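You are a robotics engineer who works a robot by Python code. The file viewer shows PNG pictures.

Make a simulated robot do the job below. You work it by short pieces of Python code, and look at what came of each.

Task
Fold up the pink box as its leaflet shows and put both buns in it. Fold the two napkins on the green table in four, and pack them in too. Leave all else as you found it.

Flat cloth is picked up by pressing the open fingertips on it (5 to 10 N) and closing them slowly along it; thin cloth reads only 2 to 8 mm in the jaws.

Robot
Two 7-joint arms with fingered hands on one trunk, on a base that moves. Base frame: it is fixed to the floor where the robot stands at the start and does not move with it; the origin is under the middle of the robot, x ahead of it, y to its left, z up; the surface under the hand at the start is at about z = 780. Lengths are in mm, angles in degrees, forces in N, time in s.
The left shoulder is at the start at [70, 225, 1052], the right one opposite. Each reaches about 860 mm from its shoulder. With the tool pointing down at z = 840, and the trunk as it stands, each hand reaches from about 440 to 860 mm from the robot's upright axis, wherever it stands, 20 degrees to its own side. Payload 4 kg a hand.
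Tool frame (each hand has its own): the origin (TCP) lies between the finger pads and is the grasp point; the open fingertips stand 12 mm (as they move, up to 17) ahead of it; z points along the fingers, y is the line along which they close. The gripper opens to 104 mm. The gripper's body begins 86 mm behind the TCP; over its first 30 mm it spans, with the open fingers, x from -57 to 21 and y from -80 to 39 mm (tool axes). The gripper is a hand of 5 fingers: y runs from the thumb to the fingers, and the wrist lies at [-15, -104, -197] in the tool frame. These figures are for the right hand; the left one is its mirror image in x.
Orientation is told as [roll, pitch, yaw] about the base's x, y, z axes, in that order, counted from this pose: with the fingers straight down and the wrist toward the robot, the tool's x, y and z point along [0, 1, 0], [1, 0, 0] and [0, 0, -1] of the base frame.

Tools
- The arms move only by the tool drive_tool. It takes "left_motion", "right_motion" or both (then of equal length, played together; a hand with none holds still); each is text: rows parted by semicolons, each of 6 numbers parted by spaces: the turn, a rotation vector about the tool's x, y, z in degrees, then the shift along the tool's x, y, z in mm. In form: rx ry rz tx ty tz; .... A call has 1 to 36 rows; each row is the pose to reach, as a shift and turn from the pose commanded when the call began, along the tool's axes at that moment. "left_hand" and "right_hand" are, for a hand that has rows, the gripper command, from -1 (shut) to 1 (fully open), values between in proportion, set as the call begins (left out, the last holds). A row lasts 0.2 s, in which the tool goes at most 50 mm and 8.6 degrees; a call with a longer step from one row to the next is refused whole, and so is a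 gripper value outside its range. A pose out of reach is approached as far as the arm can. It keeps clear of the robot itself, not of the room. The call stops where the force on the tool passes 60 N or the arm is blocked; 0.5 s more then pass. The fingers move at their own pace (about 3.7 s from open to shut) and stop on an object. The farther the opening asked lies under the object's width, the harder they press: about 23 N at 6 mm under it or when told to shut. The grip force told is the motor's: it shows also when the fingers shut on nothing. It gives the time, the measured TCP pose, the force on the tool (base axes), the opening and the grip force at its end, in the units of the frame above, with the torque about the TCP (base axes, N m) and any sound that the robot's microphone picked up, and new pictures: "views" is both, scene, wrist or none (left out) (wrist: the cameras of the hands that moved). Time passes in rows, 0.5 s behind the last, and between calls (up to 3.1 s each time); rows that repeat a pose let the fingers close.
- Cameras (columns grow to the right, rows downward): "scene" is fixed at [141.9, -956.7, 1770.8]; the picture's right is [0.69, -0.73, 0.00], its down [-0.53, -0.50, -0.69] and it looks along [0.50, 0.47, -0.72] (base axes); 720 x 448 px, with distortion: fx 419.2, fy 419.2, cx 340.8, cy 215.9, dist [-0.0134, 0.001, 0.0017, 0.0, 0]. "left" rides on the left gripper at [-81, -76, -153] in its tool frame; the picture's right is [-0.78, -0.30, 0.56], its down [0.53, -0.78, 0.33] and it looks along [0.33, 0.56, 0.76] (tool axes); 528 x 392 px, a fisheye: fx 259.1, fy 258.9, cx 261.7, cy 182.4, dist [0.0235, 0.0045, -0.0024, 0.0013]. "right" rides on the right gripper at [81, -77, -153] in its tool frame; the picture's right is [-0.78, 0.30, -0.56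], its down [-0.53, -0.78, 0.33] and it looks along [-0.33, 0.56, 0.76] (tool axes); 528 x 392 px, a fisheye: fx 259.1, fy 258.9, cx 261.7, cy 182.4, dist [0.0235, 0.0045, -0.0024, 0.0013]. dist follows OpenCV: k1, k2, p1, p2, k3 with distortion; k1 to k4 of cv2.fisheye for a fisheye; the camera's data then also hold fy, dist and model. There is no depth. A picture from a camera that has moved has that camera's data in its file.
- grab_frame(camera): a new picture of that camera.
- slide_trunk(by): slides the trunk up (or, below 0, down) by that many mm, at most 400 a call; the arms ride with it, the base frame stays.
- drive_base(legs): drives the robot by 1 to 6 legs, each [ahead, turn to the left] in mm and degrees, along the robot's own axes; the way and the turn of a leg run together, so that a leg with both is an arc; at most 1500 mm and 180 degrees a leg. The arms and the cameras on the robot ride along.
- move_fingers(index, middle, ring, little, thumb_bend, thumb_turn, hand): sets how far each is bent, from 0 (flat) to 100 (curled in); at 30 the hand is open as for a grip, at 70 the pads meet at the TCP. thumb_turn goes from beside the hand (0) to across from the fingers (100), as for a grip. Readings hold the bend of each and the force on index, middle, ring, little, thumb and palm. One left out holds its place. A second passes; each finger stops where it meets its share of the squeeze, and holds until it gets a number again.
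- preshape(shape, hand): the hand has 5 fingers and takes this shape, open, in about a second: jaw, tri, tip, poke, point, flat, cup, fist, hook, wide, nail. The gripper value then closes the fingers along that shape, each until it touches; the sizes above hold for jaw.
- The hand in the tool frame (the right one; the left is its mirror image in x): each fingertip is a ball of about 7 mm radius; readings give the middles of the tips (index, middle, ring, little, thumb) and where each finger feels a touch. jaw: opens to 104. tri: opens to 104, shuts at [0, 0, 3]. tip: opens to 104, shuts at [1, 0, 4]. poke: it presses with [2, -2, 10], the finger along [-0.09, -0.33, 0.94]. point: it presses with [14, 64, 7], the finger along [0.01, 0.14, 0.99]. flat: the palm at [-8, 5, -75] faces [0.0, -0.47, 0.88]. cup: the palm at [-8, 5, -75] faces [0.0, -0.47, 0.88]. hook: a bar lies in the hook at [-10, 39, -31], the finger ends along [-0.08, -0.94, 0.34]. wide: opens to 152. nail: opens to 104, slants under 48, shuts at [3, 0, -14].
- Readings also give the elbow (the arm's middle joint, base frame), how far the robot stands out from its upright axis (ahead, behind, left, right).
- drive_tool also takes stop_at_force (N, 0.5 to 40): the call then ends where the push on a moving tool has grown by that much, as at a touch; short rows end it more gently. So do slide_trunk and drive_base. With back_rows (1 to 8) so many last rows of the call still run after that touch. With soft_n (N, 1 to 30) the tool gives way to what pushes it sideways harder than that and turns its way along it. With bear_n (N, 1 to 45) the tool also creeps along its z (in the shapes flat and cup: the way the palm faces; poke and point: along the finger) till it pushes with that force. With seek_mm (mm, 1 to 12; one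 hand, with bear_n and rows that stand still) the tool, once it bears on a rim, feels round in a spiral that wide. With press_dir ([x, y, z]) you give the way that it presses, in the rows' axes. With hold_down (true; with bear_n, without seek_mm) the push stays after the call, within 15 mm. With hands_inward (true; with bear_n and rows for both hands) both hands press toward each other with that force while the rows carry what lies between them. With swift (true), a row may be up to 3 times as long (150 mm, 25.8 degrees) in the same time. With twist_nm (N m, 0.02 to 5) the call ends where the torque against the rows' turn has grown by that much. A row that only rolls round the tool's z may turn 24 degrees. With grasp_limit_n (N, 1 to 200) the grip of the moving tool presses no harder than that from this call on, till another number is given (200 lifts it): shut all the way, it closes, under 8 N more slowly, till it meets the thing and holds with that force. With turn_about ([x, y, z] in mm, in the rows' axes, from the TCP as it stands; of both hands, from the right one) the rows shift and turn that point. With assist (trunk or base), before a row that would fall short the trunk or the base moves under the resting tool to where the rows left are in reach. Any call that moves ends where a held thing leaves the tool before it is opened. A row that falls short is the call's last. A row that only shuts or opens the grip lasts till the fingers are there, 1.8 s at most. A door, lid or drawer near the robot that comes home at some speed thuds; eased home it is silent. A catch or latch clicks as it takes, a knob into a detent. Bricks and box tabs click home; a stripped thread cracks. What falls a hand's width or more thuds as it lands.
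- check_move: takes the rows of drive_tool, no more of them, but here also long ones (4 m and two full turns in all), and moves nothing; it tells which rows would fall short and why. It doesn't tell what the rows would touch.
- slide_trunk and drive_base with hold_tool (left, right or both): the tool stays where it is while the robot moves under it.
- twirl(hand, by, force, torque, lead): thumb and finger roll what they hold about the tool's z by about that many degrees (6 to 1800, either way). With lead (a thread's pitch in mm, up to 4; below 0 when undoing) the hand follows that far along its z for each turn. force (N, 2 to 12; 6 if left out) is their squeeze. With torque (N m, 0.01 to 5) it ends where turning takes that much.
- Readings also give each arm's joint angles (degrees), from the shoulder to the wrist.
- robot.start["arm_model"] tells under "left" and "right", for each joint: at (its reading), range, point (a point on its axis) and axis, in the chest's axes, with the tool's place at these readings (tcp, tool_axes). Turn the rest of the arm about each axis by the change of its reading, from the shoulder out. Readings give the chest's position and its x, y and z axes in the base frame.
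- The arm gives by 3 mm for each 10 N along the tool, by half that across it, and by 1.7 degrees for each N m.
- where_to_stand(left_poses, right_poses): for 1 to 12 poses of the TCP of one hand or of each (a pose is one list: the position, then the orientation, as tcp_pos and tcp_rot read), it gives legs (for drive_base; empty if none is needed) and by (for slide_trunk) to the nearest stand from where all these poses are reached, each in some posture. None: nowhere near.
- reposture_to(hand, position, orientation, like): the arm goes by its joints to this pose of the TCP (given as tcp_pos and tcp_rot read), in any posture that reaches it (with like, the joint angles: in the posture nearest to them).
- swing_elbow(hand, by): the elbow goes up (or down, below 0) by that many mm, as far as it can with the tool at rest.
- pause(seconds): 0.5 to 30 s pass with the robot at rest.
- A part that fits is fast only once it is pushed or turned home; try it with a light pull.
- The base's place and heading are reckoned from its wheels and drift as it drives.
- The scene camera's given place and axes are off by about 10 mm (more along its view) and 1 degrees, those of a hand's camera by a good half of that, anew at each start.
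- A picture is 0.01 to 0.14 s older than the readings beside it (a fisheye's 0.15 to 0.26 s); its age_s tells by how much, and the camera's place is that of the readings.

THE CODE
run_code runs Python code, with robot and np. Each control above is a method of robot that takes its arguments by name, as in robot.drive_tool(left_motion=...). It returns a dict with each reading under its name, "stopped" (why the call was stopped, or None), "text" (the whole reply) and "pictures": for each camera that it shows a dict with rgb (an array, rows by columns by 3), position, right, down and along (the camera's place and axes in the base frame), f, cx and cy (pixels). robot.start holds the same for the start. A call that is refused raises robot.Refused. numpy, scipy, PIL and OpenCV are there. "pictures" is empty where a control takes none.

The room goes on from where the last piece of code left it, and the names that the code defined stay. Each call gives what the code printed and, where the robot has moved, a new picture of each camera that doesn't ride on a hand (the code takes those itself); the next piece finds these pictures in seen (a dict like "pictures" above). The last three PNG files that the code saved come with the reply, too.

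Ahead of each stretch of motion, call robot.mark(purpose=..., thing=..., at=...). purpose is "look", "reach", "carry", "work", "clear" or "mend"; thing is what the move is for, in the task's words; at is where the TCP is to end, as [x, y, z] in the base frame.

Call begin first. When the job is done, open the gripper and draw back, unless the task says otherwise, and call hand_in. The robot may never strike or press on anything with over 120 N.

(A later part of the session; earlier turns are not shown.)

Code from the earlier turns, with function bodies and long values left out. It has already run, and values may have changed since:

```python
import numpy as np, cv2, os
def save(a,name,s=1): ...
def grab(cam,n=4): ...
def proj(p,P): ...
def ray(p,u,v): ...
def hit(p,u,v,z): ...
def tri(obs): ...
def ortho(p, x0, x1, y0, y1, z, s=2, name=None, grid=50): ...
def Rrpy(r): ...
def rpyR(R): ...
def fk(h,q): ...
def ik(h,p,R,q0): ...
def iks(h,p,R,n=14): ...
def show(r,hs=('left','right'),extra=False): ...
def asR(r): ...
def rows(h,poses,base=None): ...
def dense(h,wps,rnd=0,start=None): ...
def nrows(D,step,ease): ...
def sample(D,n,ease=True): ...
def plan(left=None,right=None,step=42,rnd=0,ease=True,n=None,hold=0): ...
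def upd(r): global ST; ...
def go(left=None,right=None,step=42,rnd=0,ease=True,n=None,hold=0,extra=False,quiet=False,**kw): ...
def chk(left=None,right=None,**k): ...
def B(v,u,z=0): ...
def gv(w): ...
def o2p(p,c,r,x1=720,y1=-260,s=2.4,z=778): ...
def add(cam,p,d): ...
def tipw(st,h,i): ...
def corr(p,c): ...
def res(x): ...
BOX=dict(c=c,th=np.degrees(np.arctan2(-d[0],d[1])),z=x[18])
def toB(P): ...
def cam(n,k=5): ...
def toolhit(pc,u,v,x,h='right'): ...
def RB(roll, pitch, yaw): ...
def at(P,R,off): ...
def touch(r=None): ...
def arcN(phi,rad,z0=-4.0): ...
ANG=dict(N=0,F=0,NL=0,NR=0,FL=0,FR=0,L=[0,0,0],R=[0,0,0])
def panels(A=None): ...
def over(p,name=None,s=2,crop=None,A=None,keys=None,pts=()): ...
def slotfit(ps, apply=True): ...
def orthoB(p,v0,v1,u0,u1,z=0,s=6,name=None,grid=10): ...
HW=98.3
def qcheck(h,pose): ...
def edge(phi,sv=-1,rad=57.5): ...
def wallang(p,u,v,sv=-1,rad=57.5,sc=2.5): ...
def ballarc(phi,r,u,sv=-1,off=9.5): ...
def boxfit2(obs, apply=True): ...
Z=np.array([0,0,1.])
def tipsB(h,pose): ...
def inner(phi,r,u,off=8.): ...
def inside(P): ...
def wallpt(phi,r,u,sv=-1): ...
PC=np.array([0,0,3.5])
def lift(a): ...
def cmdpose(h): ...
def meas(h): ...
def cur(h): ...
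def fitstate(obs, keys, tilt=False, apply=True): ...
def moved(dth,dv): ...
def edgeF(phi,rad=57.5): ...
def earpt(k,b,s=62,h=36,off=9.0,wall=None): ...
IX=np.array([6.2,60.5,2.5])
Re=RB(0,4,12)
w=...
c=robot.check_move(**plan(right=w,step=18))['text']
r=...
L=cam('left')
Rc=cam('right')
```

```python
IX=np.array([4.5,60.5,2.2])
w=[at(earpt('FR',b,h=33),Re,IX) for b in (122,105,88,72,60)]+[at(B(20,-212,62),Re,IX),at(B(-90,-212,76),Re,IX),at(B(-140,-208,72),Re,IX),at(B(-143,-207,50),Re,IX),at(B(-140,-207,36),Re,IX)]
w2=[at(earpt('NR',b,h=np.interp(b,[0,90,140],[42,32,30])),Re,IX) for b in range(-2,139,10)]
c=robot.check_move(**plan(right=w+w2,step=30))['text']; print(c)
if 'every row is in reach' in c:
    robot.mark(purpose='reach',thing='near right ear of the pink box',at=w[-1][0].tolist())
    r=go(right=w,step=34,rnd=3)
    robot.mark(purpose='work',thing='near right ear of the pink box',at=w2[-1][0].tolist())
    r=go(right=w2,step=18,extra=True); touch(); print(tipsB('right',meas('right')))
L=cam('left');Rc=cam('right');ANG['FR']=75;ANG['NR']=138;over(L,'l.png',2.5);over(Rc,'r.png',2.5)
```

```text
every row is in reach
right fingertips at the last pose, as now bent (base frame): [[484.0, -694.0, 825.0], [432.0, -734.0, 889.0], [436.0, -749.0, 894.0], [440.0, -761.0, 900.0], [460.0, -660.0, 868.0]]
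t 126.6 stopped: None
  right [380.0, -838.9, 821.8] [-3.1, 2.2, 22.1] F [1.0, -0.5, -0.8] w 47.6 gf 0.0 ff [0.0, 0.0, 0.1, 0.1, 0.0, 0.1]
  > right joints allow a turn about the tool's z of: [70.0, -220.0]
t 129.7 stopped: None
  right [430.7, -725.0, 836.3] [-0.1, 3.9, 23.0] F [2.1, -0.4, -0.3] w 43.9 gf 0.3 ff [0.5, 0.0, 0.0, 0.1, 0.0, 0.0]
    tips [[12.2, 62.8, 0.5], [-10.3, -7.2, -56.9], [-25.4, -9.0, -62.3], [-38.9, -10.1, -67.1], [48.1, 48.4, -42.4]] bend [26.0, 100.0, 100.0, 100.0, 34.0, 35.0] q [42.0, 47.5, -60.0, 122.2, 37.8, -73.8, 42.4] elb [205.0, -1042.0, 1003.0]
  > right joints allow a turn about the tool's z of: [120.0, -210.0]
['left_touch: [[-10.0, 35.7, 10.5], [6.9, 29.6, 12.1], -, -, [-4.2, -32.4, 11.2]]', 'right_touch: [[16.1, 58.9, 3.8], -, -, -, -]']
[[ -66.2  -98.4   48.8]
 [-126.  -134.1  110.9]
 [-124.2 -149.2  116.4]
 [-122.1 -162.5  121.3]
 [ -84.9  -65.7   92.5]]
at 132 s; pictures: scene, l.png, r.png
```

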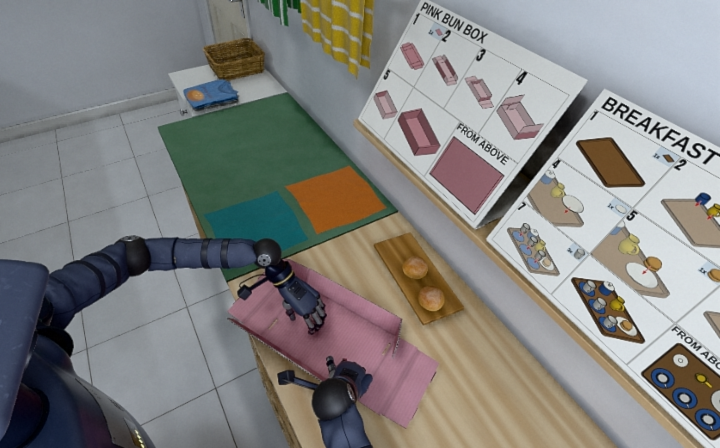

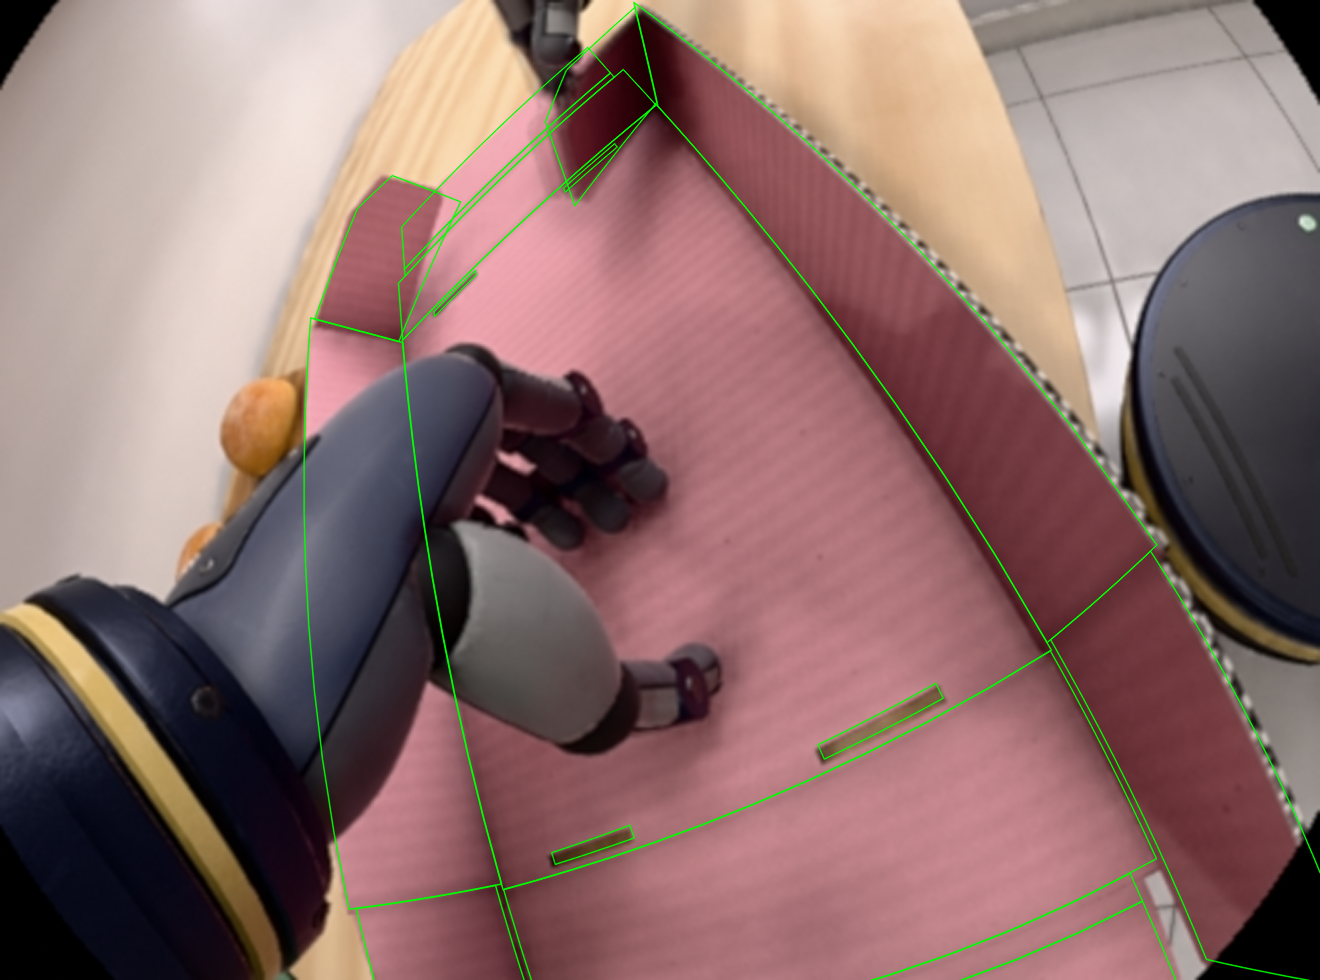

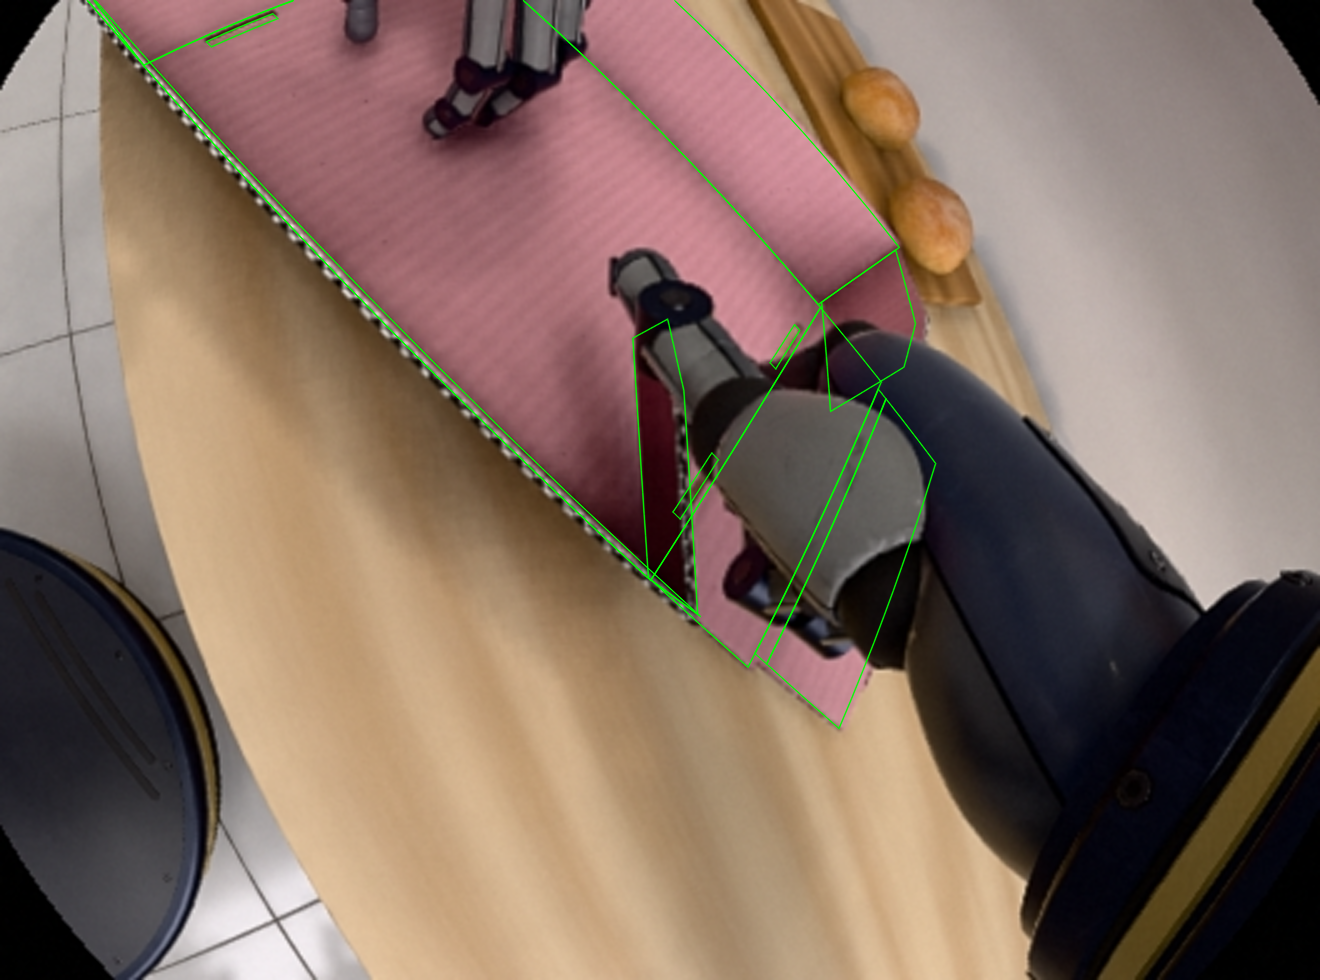

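```python
ANG['FR']=68;ANG['NR']=68
JT=np.array([0,-32.5,3.0]); Rr=RB(0,-33,68); Rp=RB(0,-12,0)
wr=[at(earpt('NR',b,h=33),Re,IX) for b in (120,100,80,62)]+[at(B(-62,-225,72),Re,IX),at(B(-85,-290,60),RB(0,-22,45),JT)]
p,R=meas('left')
wl=[(p+Z*30,R),(B(-25,72,80),RB(0,0,-75)),(B(-105,25,92),RB(0,-10,-12)),at(wallpt(68,74,12),Rp,PC)]
c=robot.check_move(**plan(left=wl,right=wr,step=36,rnd=3))['text']; print(c)
if 'every row is in reach' in c:
    robot.mark(purpose='reach',thing='near wall and right end flap of the pink box',at=wr[-1][0].tolist())
    r=go(left=wl,right=wr,step=36,rnd=3,left_hand=gv(26))
    r=upd(robot.preshape(shape='jaw',hand='right')); show(r,['right'],True)
L=cam('left');Rc=cam('right');slotfit([L,Rc]);over(L,'l.png',2.5);over(Rc,'r.png',2.5)
```

```text
every row is in reach
left fingertips at the last pose, as now bent (base frame): [[438.0, -592.0, 857.0], [432.0, -576.0, 857.0], [430.0, -559.0, 861.0], [425.0, -545.0, 873.0], [376.0, -598.0, 845.0]]
right fingertips at the last pose, as now bent (base frame): [[551.0, -807.0, 873.0], [516.0, -882.0, 900.0], [526.0, -894.0, 903.0], [537.0, -904.0, 907.0], [496.0, -804.0, 911.0]]
t 132.6 stopped: stopped in row 4 (left hand): the held thing left the tool; the commanded pose is now the measured one
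  left [500.8, -506.9, 815.8] [0.3, 0.4, -80.3] F [2.0, -1.8, -0.7] w 20.4 gf 0.1 ff [0.0, 0.1, 0.0, 0.0, 0.1, 0.0]
  right [445.5, -738.1, 842.2] [2.4, 1.8, 24.6] F [0.1, 1.8, -1.7] w 46.9 gf 0.3 ff [0.1, 0.0, 0.1, 0.1, 0.1, 0.1]
  > left joints allow a turn about the tool's z of: [140.0, -190.0]
  > right joints allow a turn about the tool's z of: [60.0, -210.0]
  > stopped in row 4 (left hand): the held thing left the tool; the commanded pose is now the measured one
t 133.5 stopped: None
  right [446.1, -737.9, 842.3] [2.3, 1.9, 24.6] F [0.5, 1.3, -0.4] w 98.3 gf 0.0 ff [0.0, 0.0, 0.0, 0.1, 0.1, 0.0]
    tips [[5.2, 58.4, 3.0], [-10.9, 55.5, 4.1], [-27.9, 53.1, 2.1], [-44.3, 48.4, -15.2], [7.0, -54.4, 2.6]] bend [30.0, 33.0, 35.0, 40.0, 33.0, 94.0] q [41.6, 51.0, -57.7, 120.7, 42.2, -67.3, 38.4] elb [194.0, -1056.0, 1014.0]
Traceback (most recent call last):
  File "code61", line 12, in <module>
    L=cam('left');Rc=cam('right');slotfit([L,Rc]);over(L,'l.png',2.5);over(Rc,'r.png',2.5)
                                  ~~~~~~~^^^^^^^^
  File "code17", line 49, in slotfit
    s=least_squares(f,np.r_[BOX['c'],np.radians(BOX['th'])]); print(len(src),'slots',np.round(s.x[:2],1),np.round(np.degrees(s.x[2]),2),np.round(s.fun,1))
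  File "code17", line 48, in f
    def f(x): return (src@np.array([[np.cos(x[2]),np.sin(x[2])],[-np.sin(x[2]),np.cos(x[2])]])+x[:2]-dst).ravel()
                      ~~~^~~~~~~~~~~~~~~~~~~~~~~~~~~~~~~~~~~~~~~~~~~~~~~~~~~~~~~~~~~~~~~~~~~~~
ValueError: matmul: Input operand 1 has a mismatch in its core dimension 0, with gufunc signature (n?,k),(k,m?)->(n?,m?) (size 2 is different from 0)
at 134 s; pictures: scene
```

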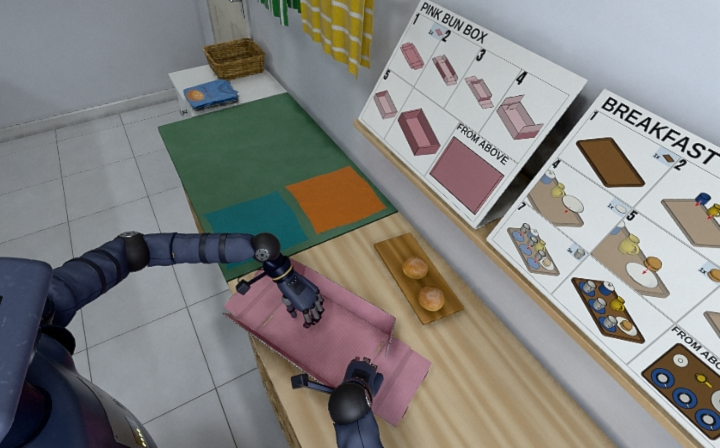

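```python
over(L,'l.png',2.5);over(Rc,'r.png',2.5); touch(); print(tipsB('right',meas('right')))
```

```text
[]
[[ -56.8 -120.1   54.9]
 [ -55.9 -136.4   53.2]
 [ -54.2 -153.5   54.6]
 [ -54.2 -171.1   71.4]
 [-166.8 -145.    59.1]]
at 134 s; pictures: l.png, r.png
```

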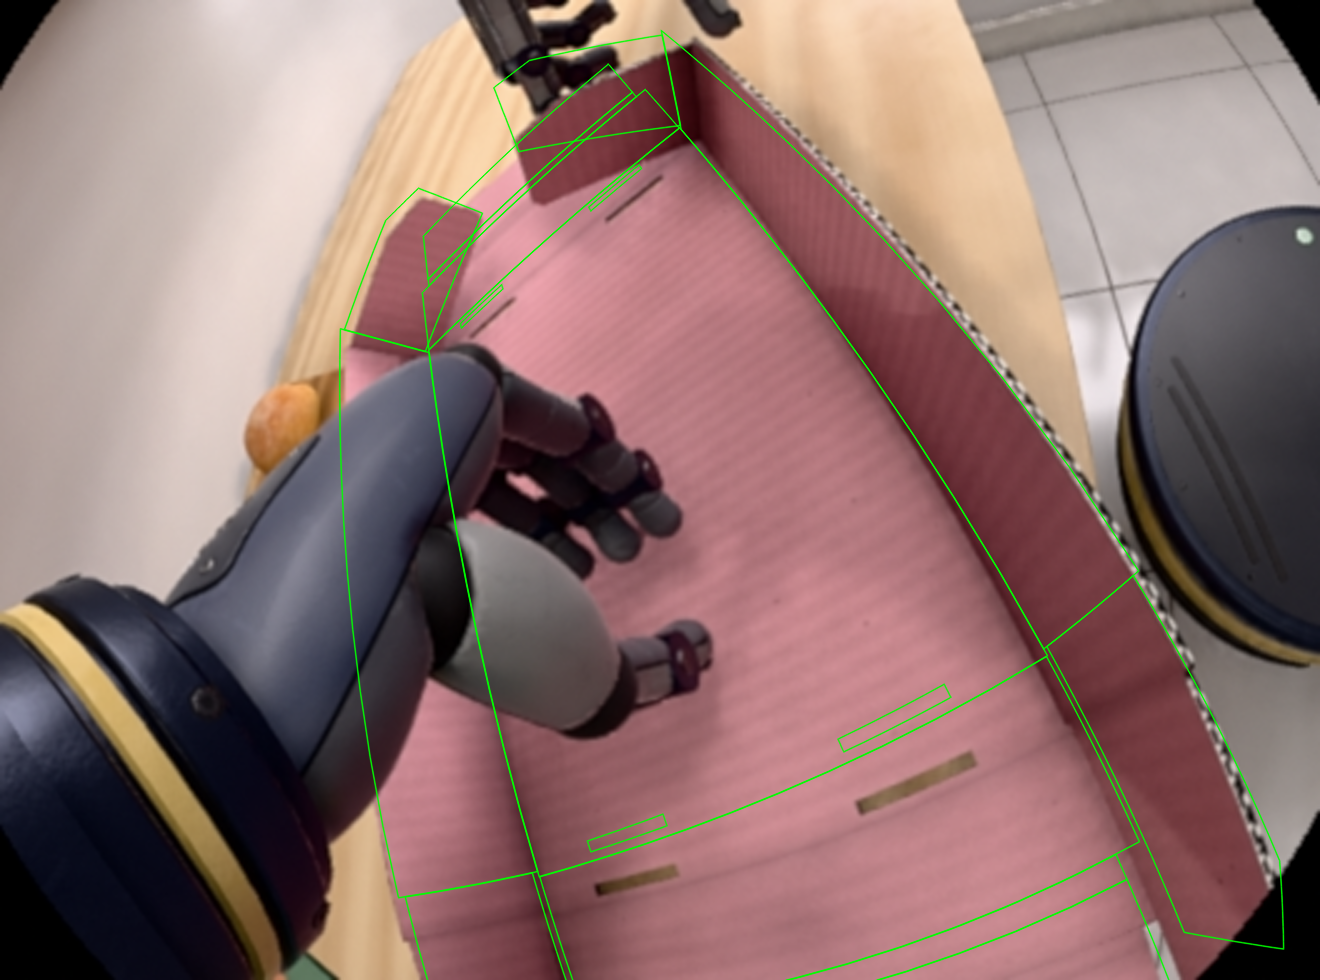

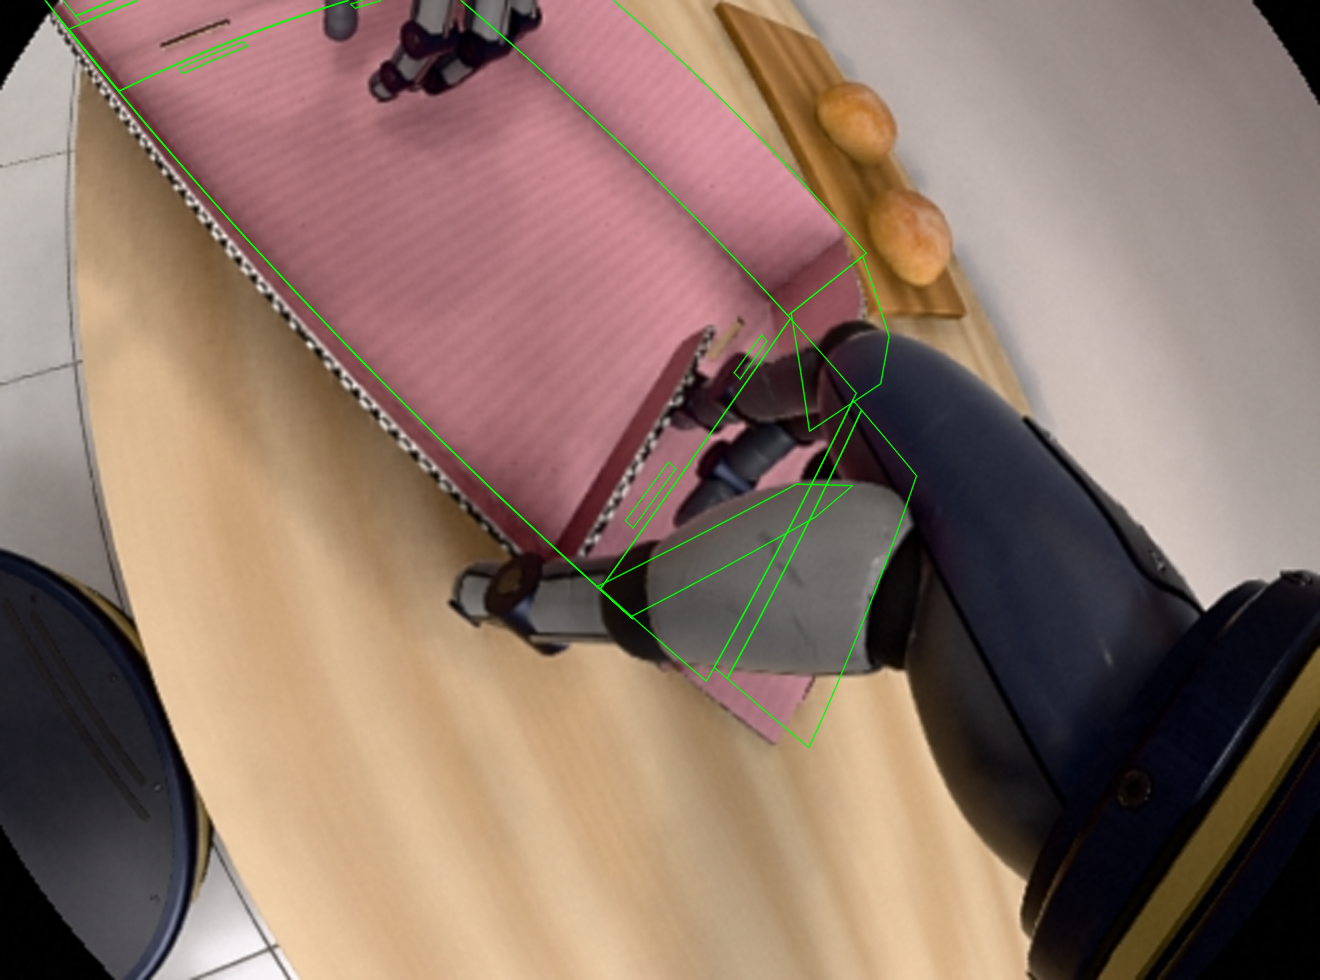

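```python
ANG['NR']=100
fitstate([(L,915,783,None,(-51.3,141.85,0)),(L,637,881,None,(51.3,141.85,0)),(L,634,198,None,(-51.3,-141.85,0)),(L,492,317,None,(51.3,-141.85,0)),(Rc,196,33,None,(-51.3,141.85,0)),
  (Rc,200,190,'N',(1,2)),(Rc,400,435,'N',(1,2)),(L,900,235,'N',(1,2)),(L,538,204,'NR',4),(Rc,650,440,'NR',(1,2))],['N','NR'])
print([inside(B(*q)) for q in [(-98,147),(-92,270),(-98,-147)]],tipsB('right',meas('right')))
Rr=RB(0,-33,68); Rp=RB(0,-12,0)
p,R=meas('right'); udir=B(0,1,0)-B(0,0,0)
wr=[(p-udir*25+Z*12,R),(p-udir*55+Z*42,R),at(B(-95,-270,85),RB(0,-15,40),JT),at(B(-80,-292,45),Rr,JT)]
p,R=meas('left')
wl=[(B(-25,60,80),RB(0,0,-75)),(B(-105,25,92),RB(0,-10,-12)),at(wallpt(68,74,12),Rp,PC)]
c=robot.check_move(**plan(left=wl,right=wr,step=36,rnd=3))['text']; print(c)
if 'every row is in reach' in c:
    robot.mark(purpose='reach',thing='near wall and right end flap of the pink box',at=wr[-1][0].tolist())
    r=go(left=wl,right=wr,step=36,rnd=3,left_hand=gv(26),right_hand=gv(50),extra=True)
L=cam('left');Rc=cam('right');ANG['NR']=68;over(L,'l.png',2.5);over(Rc,'r.png',2.5)
```

```text
[ 524.4 -562.1    9.3] {'N': 63.0, 'NR': 102.0} [ 0.3  0.3 -0.4 -0.3  0.   0.3  0.   0.5  0.1  0.3 -4.3  0.   0.9  0.8
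  0.1 -0.3]
[9.6, -39.5, 139.9] [[ -50.9 -140.4   54.9]
 [ -49.5 -156.6   53.2]
 [ -47.3 -173.7   54.6]
 [ -46.8 -191.3   71.4]
 [-160.1 -168.3   59.1]]
every row is in reach
left fingertips at the last pose, as now bent (base frame): [[418.0, -573.0, 854.0], [415.0, -556.0, 854.0], [413.0, -539.0, 858.0], [409.0, -525.0, 870.0], [377.0, -573.0, 846.0]]
right fingertips at the last pose, as now bent (base frame): [[504.0, -787.0, 878.0], [520.0, -793.0, 875.0], [535.0, -799.0, 875.0], [549.0, -816.0, 887.0], [483.0, -880.0, 816.0]]
t 138.5 stopped: None
  left [397.1, -570.7, 853.5] [0.1, -11.7, 9.0] F [0.5, -1.6, 3.0] w 26.2 gf 0.0 ff [0.0, 0.0, 0.0, 0.0, 0.0, 0.0]
    tips [[-5.8, 19.6, 3.5], [10.8, 20.0, 3.9], [28.6, 21.4, 0.5], [43.2, 21.3, -12.2], [0.6, -20.3, 2.4]] bend [60.0, 60.0, 60.0, 60.0, 60.0, 100.0] q [35.9, 15.8, -72.2, 123.5, -9.8, -111.2, 76.1] elb [234.0, -289.0, 913.0]
  right [498.6, -838.2, 847.7] [-0.1, -32.7, 77.3] F [1.3, -0.5, -2.8] w 49.6 gf 0.1 ff [0.1, 0.0, 0.0, 0.0, 0.1, 0.1]
    tips [[5.8, 31.5, 4.3], [-10.2, 32.3, 3.6], [-26.8, 32.6, 0.0], [-43.2, 35.3, -11.5], [0.8, -32.8, 2.9]] bend [51.0, 51.0, 51.0, 51.0, 51.0, 100.0] q [31.7, 52.4, -36.6, 76.1, 129.7, -67.0, -88.1] elb [164.0, -1065.0, 1000.0]
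  > left joints allow a turn about the tool's z of: [290.0, -30.0]
  > right joints allow a turn about the tool's z of: [50.0, -110.0]
at 138 s; pictures: scene, l.png, r.png
```

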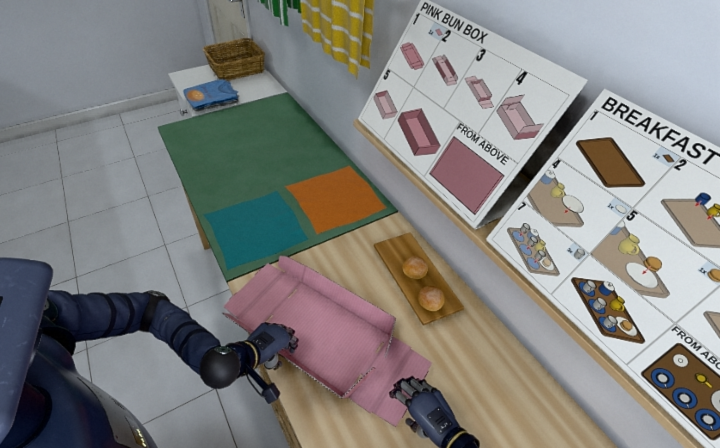

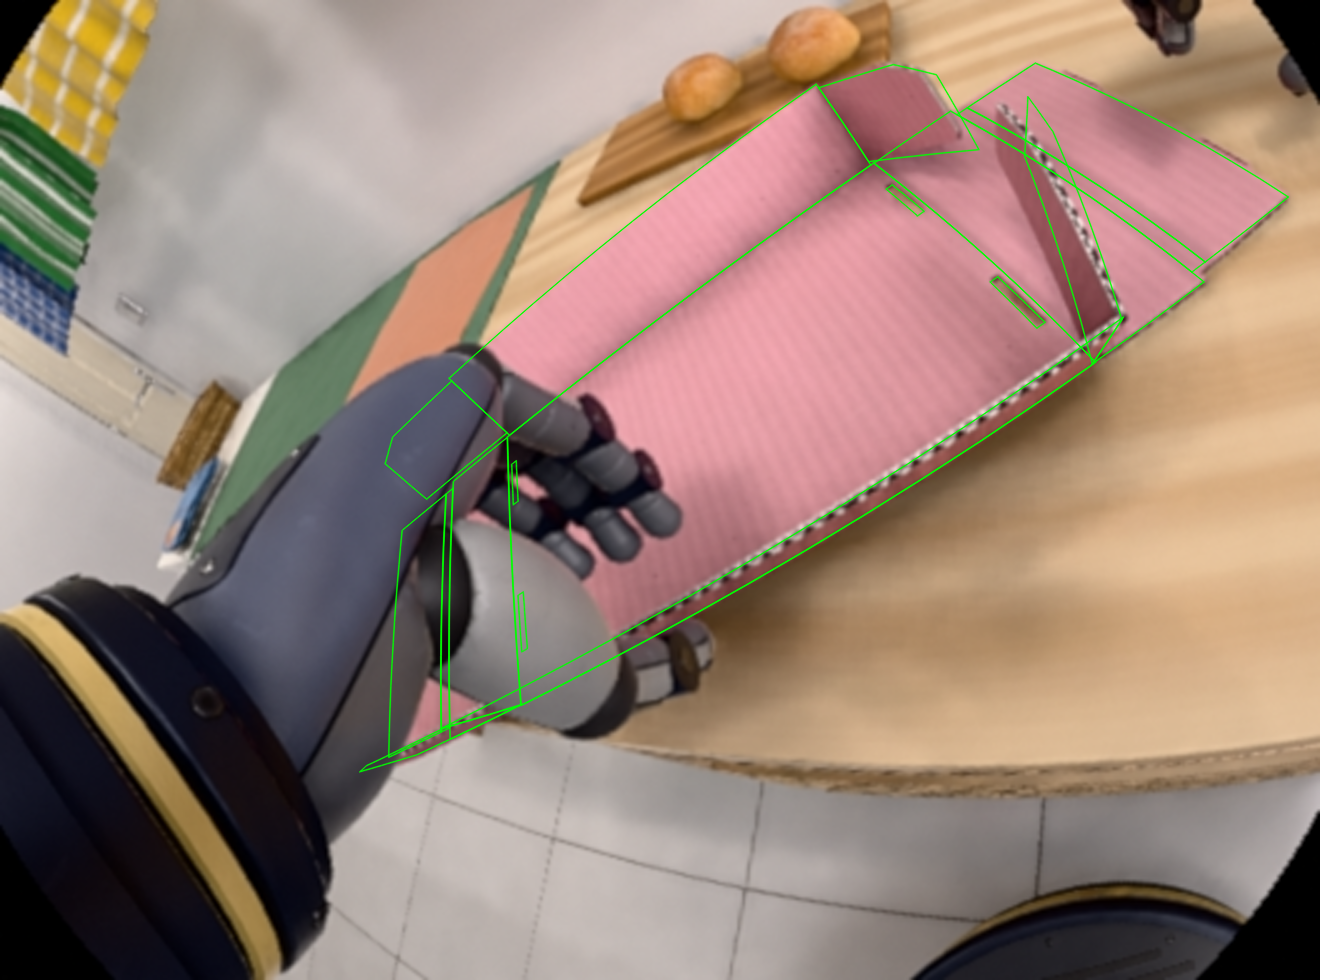

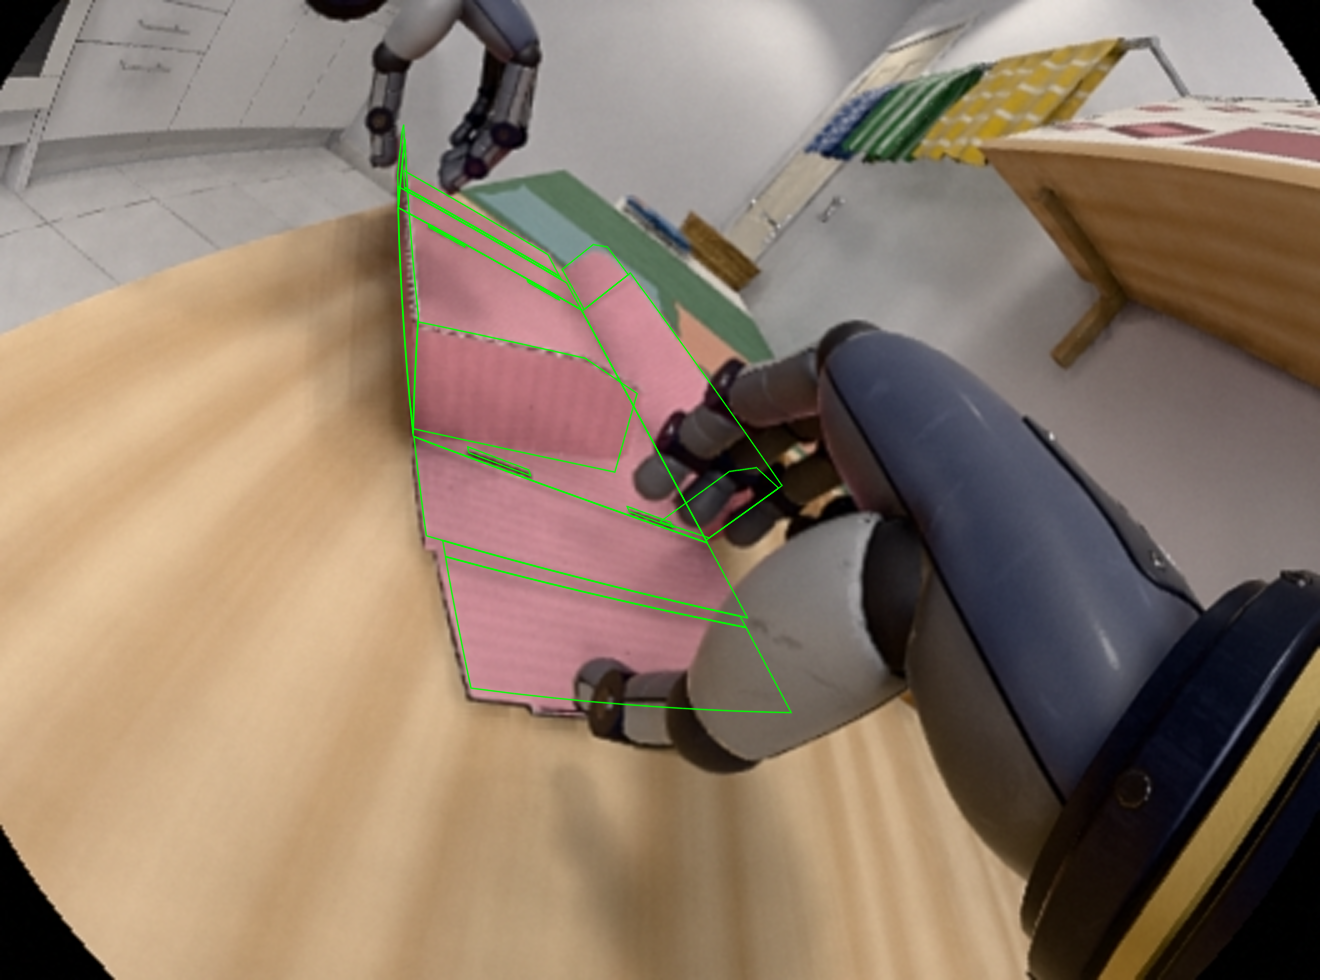

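```python
ANG['NR']=73;ANG['FR']=72
wl=[at(wallpt(66,60,12),Rp,PC),at(wallpt(64,41,12),Rp,PC)]
wr=[at(B(-79,-290,25),Rr,JT),at(B(-78,-287,8),Rr,JT)]
robot.mark(purpose='reach',thing='near wall and right end flap of the pink box',at=wl[-1][0].tolist())
r=go(left=wl,right=wr,step=18)
if not r['stopped']:
    r=upd(robot.drive_tool(left_motion='0 0 0 0 0 0;0 0 0 0 0 0',left_hand=-1)); show(r,['left'],True); touch()
    p,R=cur('left'); PL0=(p,R); vdir=B(1,0,0)-B(0,0,0)
    robot.mark(purpose='work',thing='pink box (lift its near side)',at=(p+Z*33+vdir*3).tolist())
    r=go(left=[(p+Z*33+vdir*3,R)],step=12)
L=cam('left');Rc=cam('right');over(L,'l.png',2.5);over(Rc,'r.png',2.5)
```

```text
t 139.5 stopped: None
  left [406.8, -569.2, 821.5] [-0.3, -12.0, 9.6] F [0.8, -1.0, 2.1] w 26.2 gf 0.0 ff [0.0, 0.0, 0.1, 0.1, 0.0, 0.0]
  right [499.5, -832.4, 810.9] [0.1, -33.5, 77.2] F [2.7, 1.4, -1.2] w 49.6 gf 0.1 ff [0.0, 0.0, 0.0, 0.0, 0.1, 0.0]
  > left joints allow a turn about the tool's z of: [290.0, -40.0]
  > right joints allow a turn about the tool's z of: [50.0, -100.0]
t 141.3 stopped: None
  left [406.9, -569.2, 822.5] [-0.2, -12.2, 9.5] F [0.7, -0.8, 4.7] w 0.0 gf 23.5 ff [13.2, 5.8, 3.9, 0.1, 21.1, 0.0]
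    tips [[-9.9, 3.4, 2.9], [11.2, 3.5, 2.9], [28.1, 1.9, 0.9], [41.8, 1.7, -13.2], [-1.0, -8.8, 3.1]] bend [71.0, 71.0, 71.0, 72.0, 68.0, 100.0] q [33.7, 17.3, -73.3, 119.3, -11.9, -105.1, 78.3] elb [222.0, -281.0, 908.0]
  > left joints allow a turn about the tool's z of: [290.0, -40.0]
['left_touch: [[-10.4, -1.6, 4.6], [10.9, -0.6, 4.8], [27.7, -2.3, 2.9], -, [-0.9, -5.3, 0.5]]']
t 142.6 stopped: None
  left [409.9, -569.0, 855.3] [-0.2, -12.3, 9.6] F [-0.4, -1.7, 0.6] w 0.0 gf 22.7 ff [12.5, 5.5, 1.0, 0.1, 18.8, 0.0]
  > left joints allow a turn about the tool's z of: [280.0, -30.0]
at 143 s; pictures: scene, l.png, r.png
```

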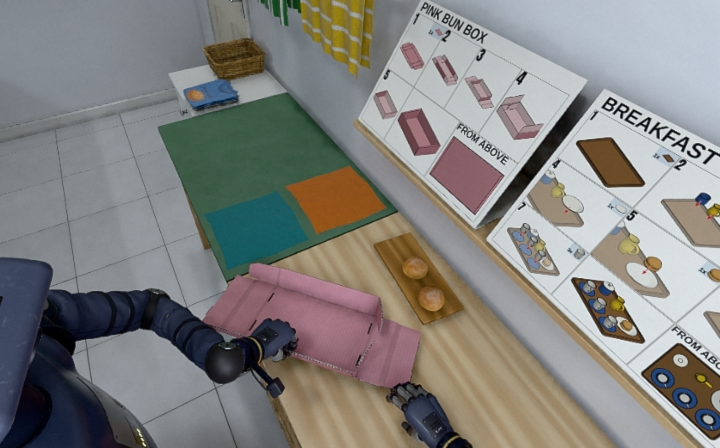

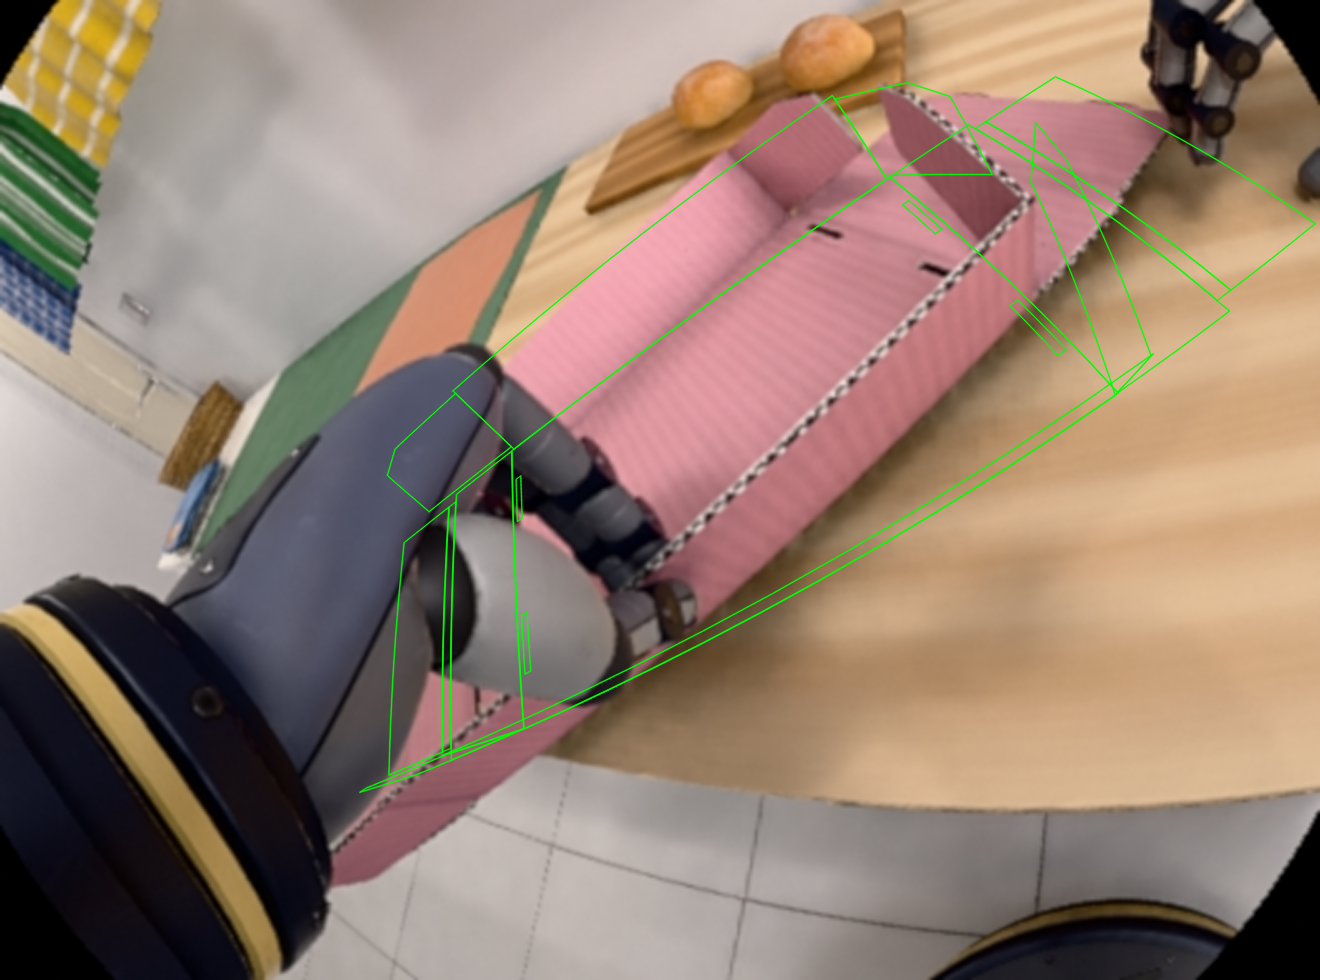

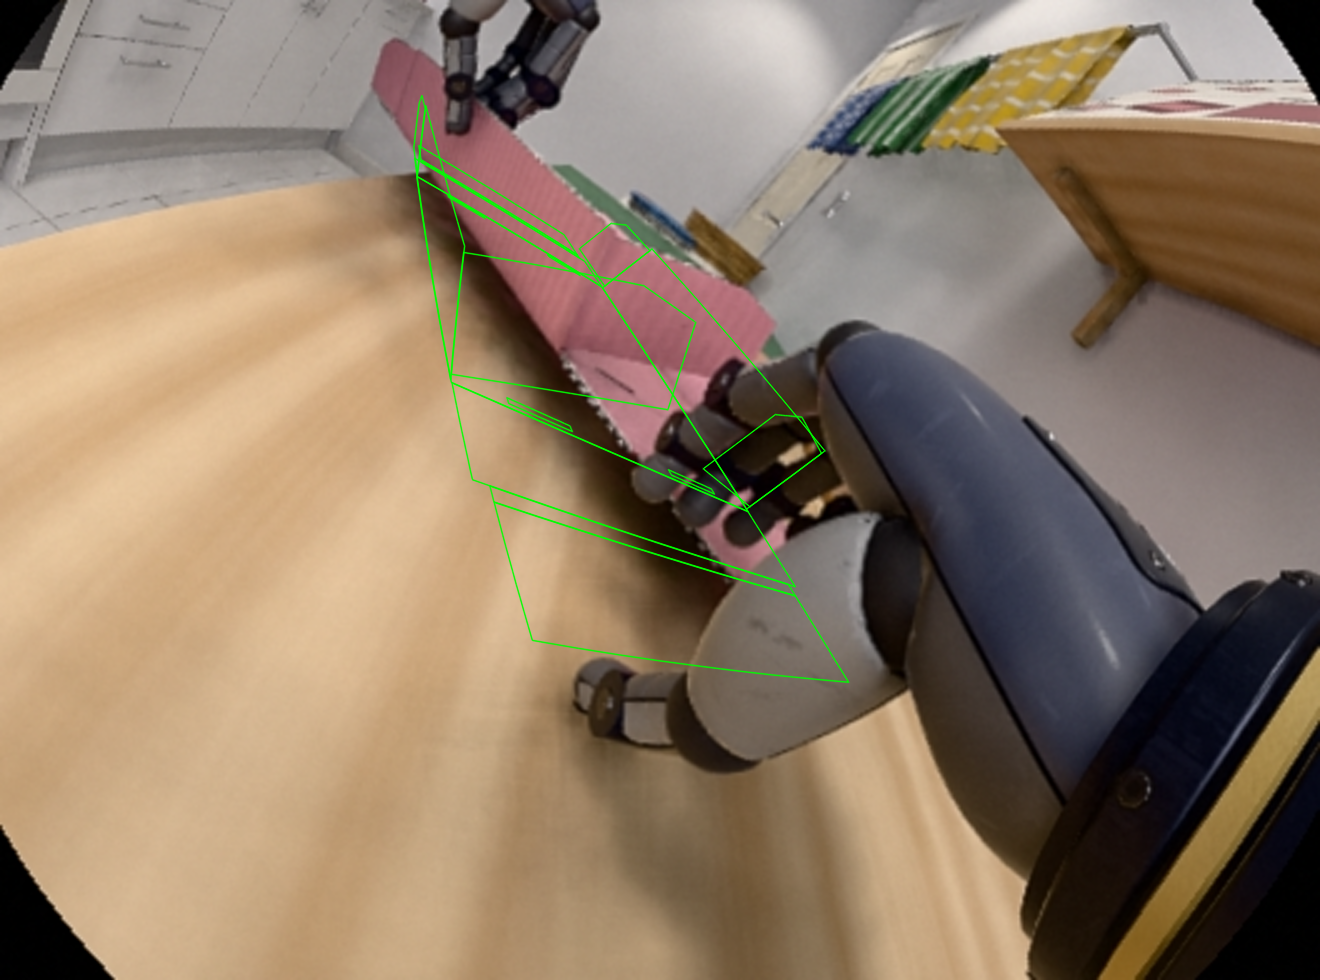

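```python
import inspect
S=cam('scene',2); L=cam('left',2); Rc=cam('right',2)
save(S['rgb'],'s.png',2); save(L['rgb'],'l.png',2.5); save(Rc['rgb'],'r.png',2.5)
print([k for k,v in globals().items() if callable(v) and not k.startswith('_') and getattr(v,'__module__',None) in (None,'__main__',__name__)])
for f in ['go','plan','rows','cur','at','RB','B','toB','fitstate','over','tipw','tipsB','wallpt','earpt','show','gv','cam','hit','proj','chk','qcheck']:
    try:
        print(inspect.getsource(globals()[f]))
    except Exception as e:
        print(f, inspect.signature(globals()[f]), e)
print(BOX,ANG)
```

```text
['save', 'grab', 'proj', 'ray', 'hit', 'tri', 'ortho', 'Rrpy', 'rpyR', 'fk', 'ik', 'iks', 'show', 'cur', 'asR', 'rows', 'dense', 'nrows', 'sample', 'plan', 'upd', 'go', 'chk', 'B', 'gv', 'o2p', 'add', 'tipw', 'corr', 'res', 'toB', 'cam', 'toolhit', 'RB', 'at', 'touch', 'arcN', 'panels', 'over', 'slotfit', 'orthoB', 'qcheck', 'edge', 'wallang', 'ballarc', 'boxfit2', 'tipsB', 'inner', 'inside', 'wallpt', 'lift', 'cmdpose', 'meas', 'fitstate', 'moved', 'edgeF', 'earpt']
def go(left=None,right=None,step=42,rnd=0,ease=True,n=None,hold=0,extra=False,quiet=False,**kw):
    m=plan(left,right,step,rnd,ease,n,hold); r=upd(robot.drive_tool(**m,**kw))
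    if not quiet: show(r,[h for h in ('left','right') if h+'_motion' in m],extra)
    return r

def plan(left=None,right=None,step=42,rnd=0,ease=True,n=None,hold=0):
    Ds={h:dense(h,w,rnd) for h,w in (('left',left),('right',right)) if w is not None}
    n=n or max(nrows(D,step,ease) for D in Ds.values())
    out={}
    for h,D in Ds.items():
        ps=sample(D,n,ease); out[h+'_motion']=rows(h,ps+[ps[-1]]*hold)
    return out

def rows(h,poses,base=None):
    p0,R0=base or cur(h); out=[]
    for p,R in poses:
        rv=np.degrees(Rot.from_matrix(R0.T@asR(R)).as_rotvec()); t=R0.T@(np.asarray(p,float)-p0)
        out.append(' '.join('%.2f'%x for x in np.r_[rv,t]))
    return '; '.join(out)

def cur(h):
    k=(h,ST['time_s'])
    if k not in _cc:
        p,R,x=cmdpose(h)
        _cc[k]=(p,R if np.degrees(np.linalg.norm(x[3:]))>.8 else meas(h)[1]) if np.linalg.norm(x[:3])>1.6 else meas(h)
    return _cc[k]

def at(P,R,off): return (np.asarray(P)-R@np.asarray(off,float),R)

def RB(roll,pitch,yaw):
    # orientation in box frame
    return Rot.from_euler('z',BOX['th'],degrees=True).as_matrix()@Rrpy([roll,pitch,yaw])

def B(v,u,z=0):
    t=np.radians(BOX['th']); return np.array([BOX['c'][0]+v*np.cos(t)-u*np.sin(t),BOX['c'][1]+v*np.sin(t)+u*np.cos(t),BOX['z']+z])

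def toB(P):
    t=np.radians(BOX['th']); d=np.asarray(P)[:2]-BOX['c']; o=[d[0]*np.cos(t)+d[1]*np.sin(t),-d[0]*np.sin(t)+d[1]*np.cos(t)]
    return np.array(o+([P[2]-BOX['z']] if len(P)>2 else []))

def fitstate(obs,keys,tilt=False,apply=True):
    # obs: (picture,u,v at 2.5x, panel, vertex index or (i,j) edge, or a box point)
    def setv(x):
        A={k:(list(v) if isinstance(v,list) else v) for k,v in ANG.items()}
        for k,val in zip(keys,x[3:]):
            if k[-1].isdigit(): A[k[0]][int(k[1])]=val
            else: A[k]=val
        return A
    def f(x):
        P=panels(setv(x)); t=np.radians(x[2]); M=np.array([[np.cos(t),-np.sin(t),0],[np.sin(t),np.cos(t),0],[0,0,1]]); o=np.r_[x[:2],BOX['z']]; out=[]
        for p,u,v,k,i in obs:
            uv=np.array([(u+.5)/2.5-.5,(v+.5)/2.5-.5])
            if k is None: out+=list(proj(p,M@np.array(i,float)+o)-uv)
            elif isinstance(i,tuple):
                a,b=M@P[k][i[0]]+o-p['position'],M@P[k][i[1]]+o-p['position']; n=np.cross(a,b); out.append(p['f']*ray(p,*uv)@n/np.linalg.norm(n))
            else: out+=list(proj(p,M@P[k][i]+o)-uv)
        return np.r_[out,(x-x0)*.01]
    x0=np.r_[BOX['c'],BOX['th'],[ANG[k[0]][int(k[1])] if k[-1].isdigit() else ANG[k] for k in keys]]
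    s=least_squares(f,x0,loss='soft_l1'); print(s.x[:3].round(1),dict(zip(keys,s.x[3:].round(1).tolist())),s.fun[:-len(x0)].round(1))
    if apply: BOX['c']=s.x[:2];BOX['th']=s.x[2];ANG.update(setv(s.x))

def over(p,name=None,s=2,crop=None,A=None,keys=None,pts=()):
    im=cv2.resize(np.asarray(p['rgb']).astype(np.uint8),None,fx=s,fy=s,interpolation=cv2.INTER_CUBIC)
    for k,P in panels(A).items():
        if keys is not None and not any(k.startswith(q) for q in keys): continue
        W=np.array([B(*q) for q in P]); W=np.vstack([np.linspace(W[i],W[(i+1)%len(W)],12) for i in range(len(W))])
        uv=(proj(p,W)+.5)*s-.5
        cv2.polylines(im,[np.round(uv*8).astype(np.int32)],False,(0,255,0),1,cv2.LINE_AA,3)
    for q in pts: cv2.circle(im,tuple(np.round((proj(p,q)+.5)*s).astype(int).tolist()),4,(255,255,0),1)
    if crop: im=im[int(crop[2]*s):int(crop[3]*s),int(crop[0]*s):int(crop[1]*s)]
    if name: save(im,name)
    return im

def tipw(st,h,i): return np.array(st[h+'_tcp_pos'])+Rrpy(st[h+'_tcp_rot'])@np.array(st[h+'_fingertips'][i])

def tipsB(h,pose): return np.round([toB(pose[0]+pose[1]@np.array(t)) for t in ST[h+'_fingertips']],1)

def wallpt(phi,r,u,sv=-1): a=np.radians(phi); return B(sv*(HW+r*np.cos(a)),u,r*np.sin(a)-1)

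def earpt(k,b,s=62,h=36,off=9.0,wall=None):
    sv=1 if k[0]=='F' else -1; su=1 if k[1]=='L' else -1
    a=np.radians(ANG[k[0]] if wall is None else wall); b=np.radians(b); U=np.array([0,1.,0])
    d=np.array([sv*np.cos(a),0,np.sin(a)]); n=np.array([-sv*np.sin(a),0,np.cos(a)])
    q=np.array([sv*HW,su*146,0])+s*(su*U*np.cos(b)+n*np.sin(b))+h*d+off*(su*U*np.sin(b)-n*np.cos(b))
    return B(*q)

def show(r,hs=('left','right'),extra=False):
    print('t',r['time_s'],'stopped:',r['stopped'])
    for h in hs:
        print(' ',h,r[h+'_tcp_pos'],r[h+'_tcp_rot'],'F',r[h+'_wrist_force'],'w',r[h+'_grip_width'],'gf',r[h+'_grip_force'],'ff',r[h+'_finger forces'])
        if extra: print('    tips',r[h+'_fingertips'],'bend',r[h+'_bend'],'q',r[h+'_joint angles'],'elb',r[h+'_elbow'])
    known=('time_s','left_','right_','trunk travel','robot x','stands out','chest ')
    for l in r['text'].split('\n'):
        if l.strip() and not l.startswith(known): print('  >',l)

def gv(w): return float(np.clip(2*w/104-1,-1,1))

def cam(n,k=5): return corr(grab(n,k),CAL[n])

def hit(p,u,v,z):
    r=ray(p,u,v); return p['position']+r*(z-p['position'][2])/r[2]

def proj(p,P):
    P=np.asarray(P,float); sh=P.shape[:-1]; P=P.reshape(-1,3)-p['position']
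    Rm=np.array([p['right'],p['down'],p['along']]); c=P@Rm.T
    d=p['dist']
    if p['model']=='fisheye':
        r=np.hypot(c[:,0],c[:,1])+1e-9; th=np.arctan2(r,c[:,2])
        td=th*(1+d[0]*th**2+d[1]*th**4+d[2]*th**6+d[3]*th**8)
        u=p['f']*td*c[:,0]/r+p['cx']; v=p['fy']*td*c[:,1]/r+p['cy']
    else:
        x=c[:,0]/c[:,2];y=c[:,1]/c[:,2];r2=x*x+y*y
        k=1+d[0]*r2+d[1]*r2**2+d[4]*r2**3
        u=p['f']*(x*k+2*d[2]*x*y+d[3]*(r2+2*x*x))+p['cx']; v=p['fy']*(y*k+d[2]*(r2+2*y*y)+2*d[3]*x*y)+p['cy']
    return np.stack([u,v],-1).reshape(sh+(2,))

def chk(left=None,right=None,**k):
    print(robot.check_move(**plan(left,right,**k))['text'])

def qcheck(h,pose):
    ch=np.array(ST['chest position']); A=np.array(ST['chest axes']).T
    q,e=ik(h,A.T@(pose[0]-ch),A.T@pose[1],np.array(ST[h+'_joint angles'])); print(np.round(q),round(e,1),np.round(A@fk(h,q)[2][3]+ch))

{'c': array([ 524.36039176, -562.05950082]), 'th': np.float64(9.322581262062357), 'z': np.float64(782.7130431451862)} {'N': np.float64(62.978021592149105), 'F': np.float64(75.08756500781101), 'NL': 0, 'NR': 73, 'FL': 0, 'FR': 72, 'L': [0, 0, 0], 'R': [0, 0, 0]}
at 143 s; pictures: s.png, l.png, r.png
```

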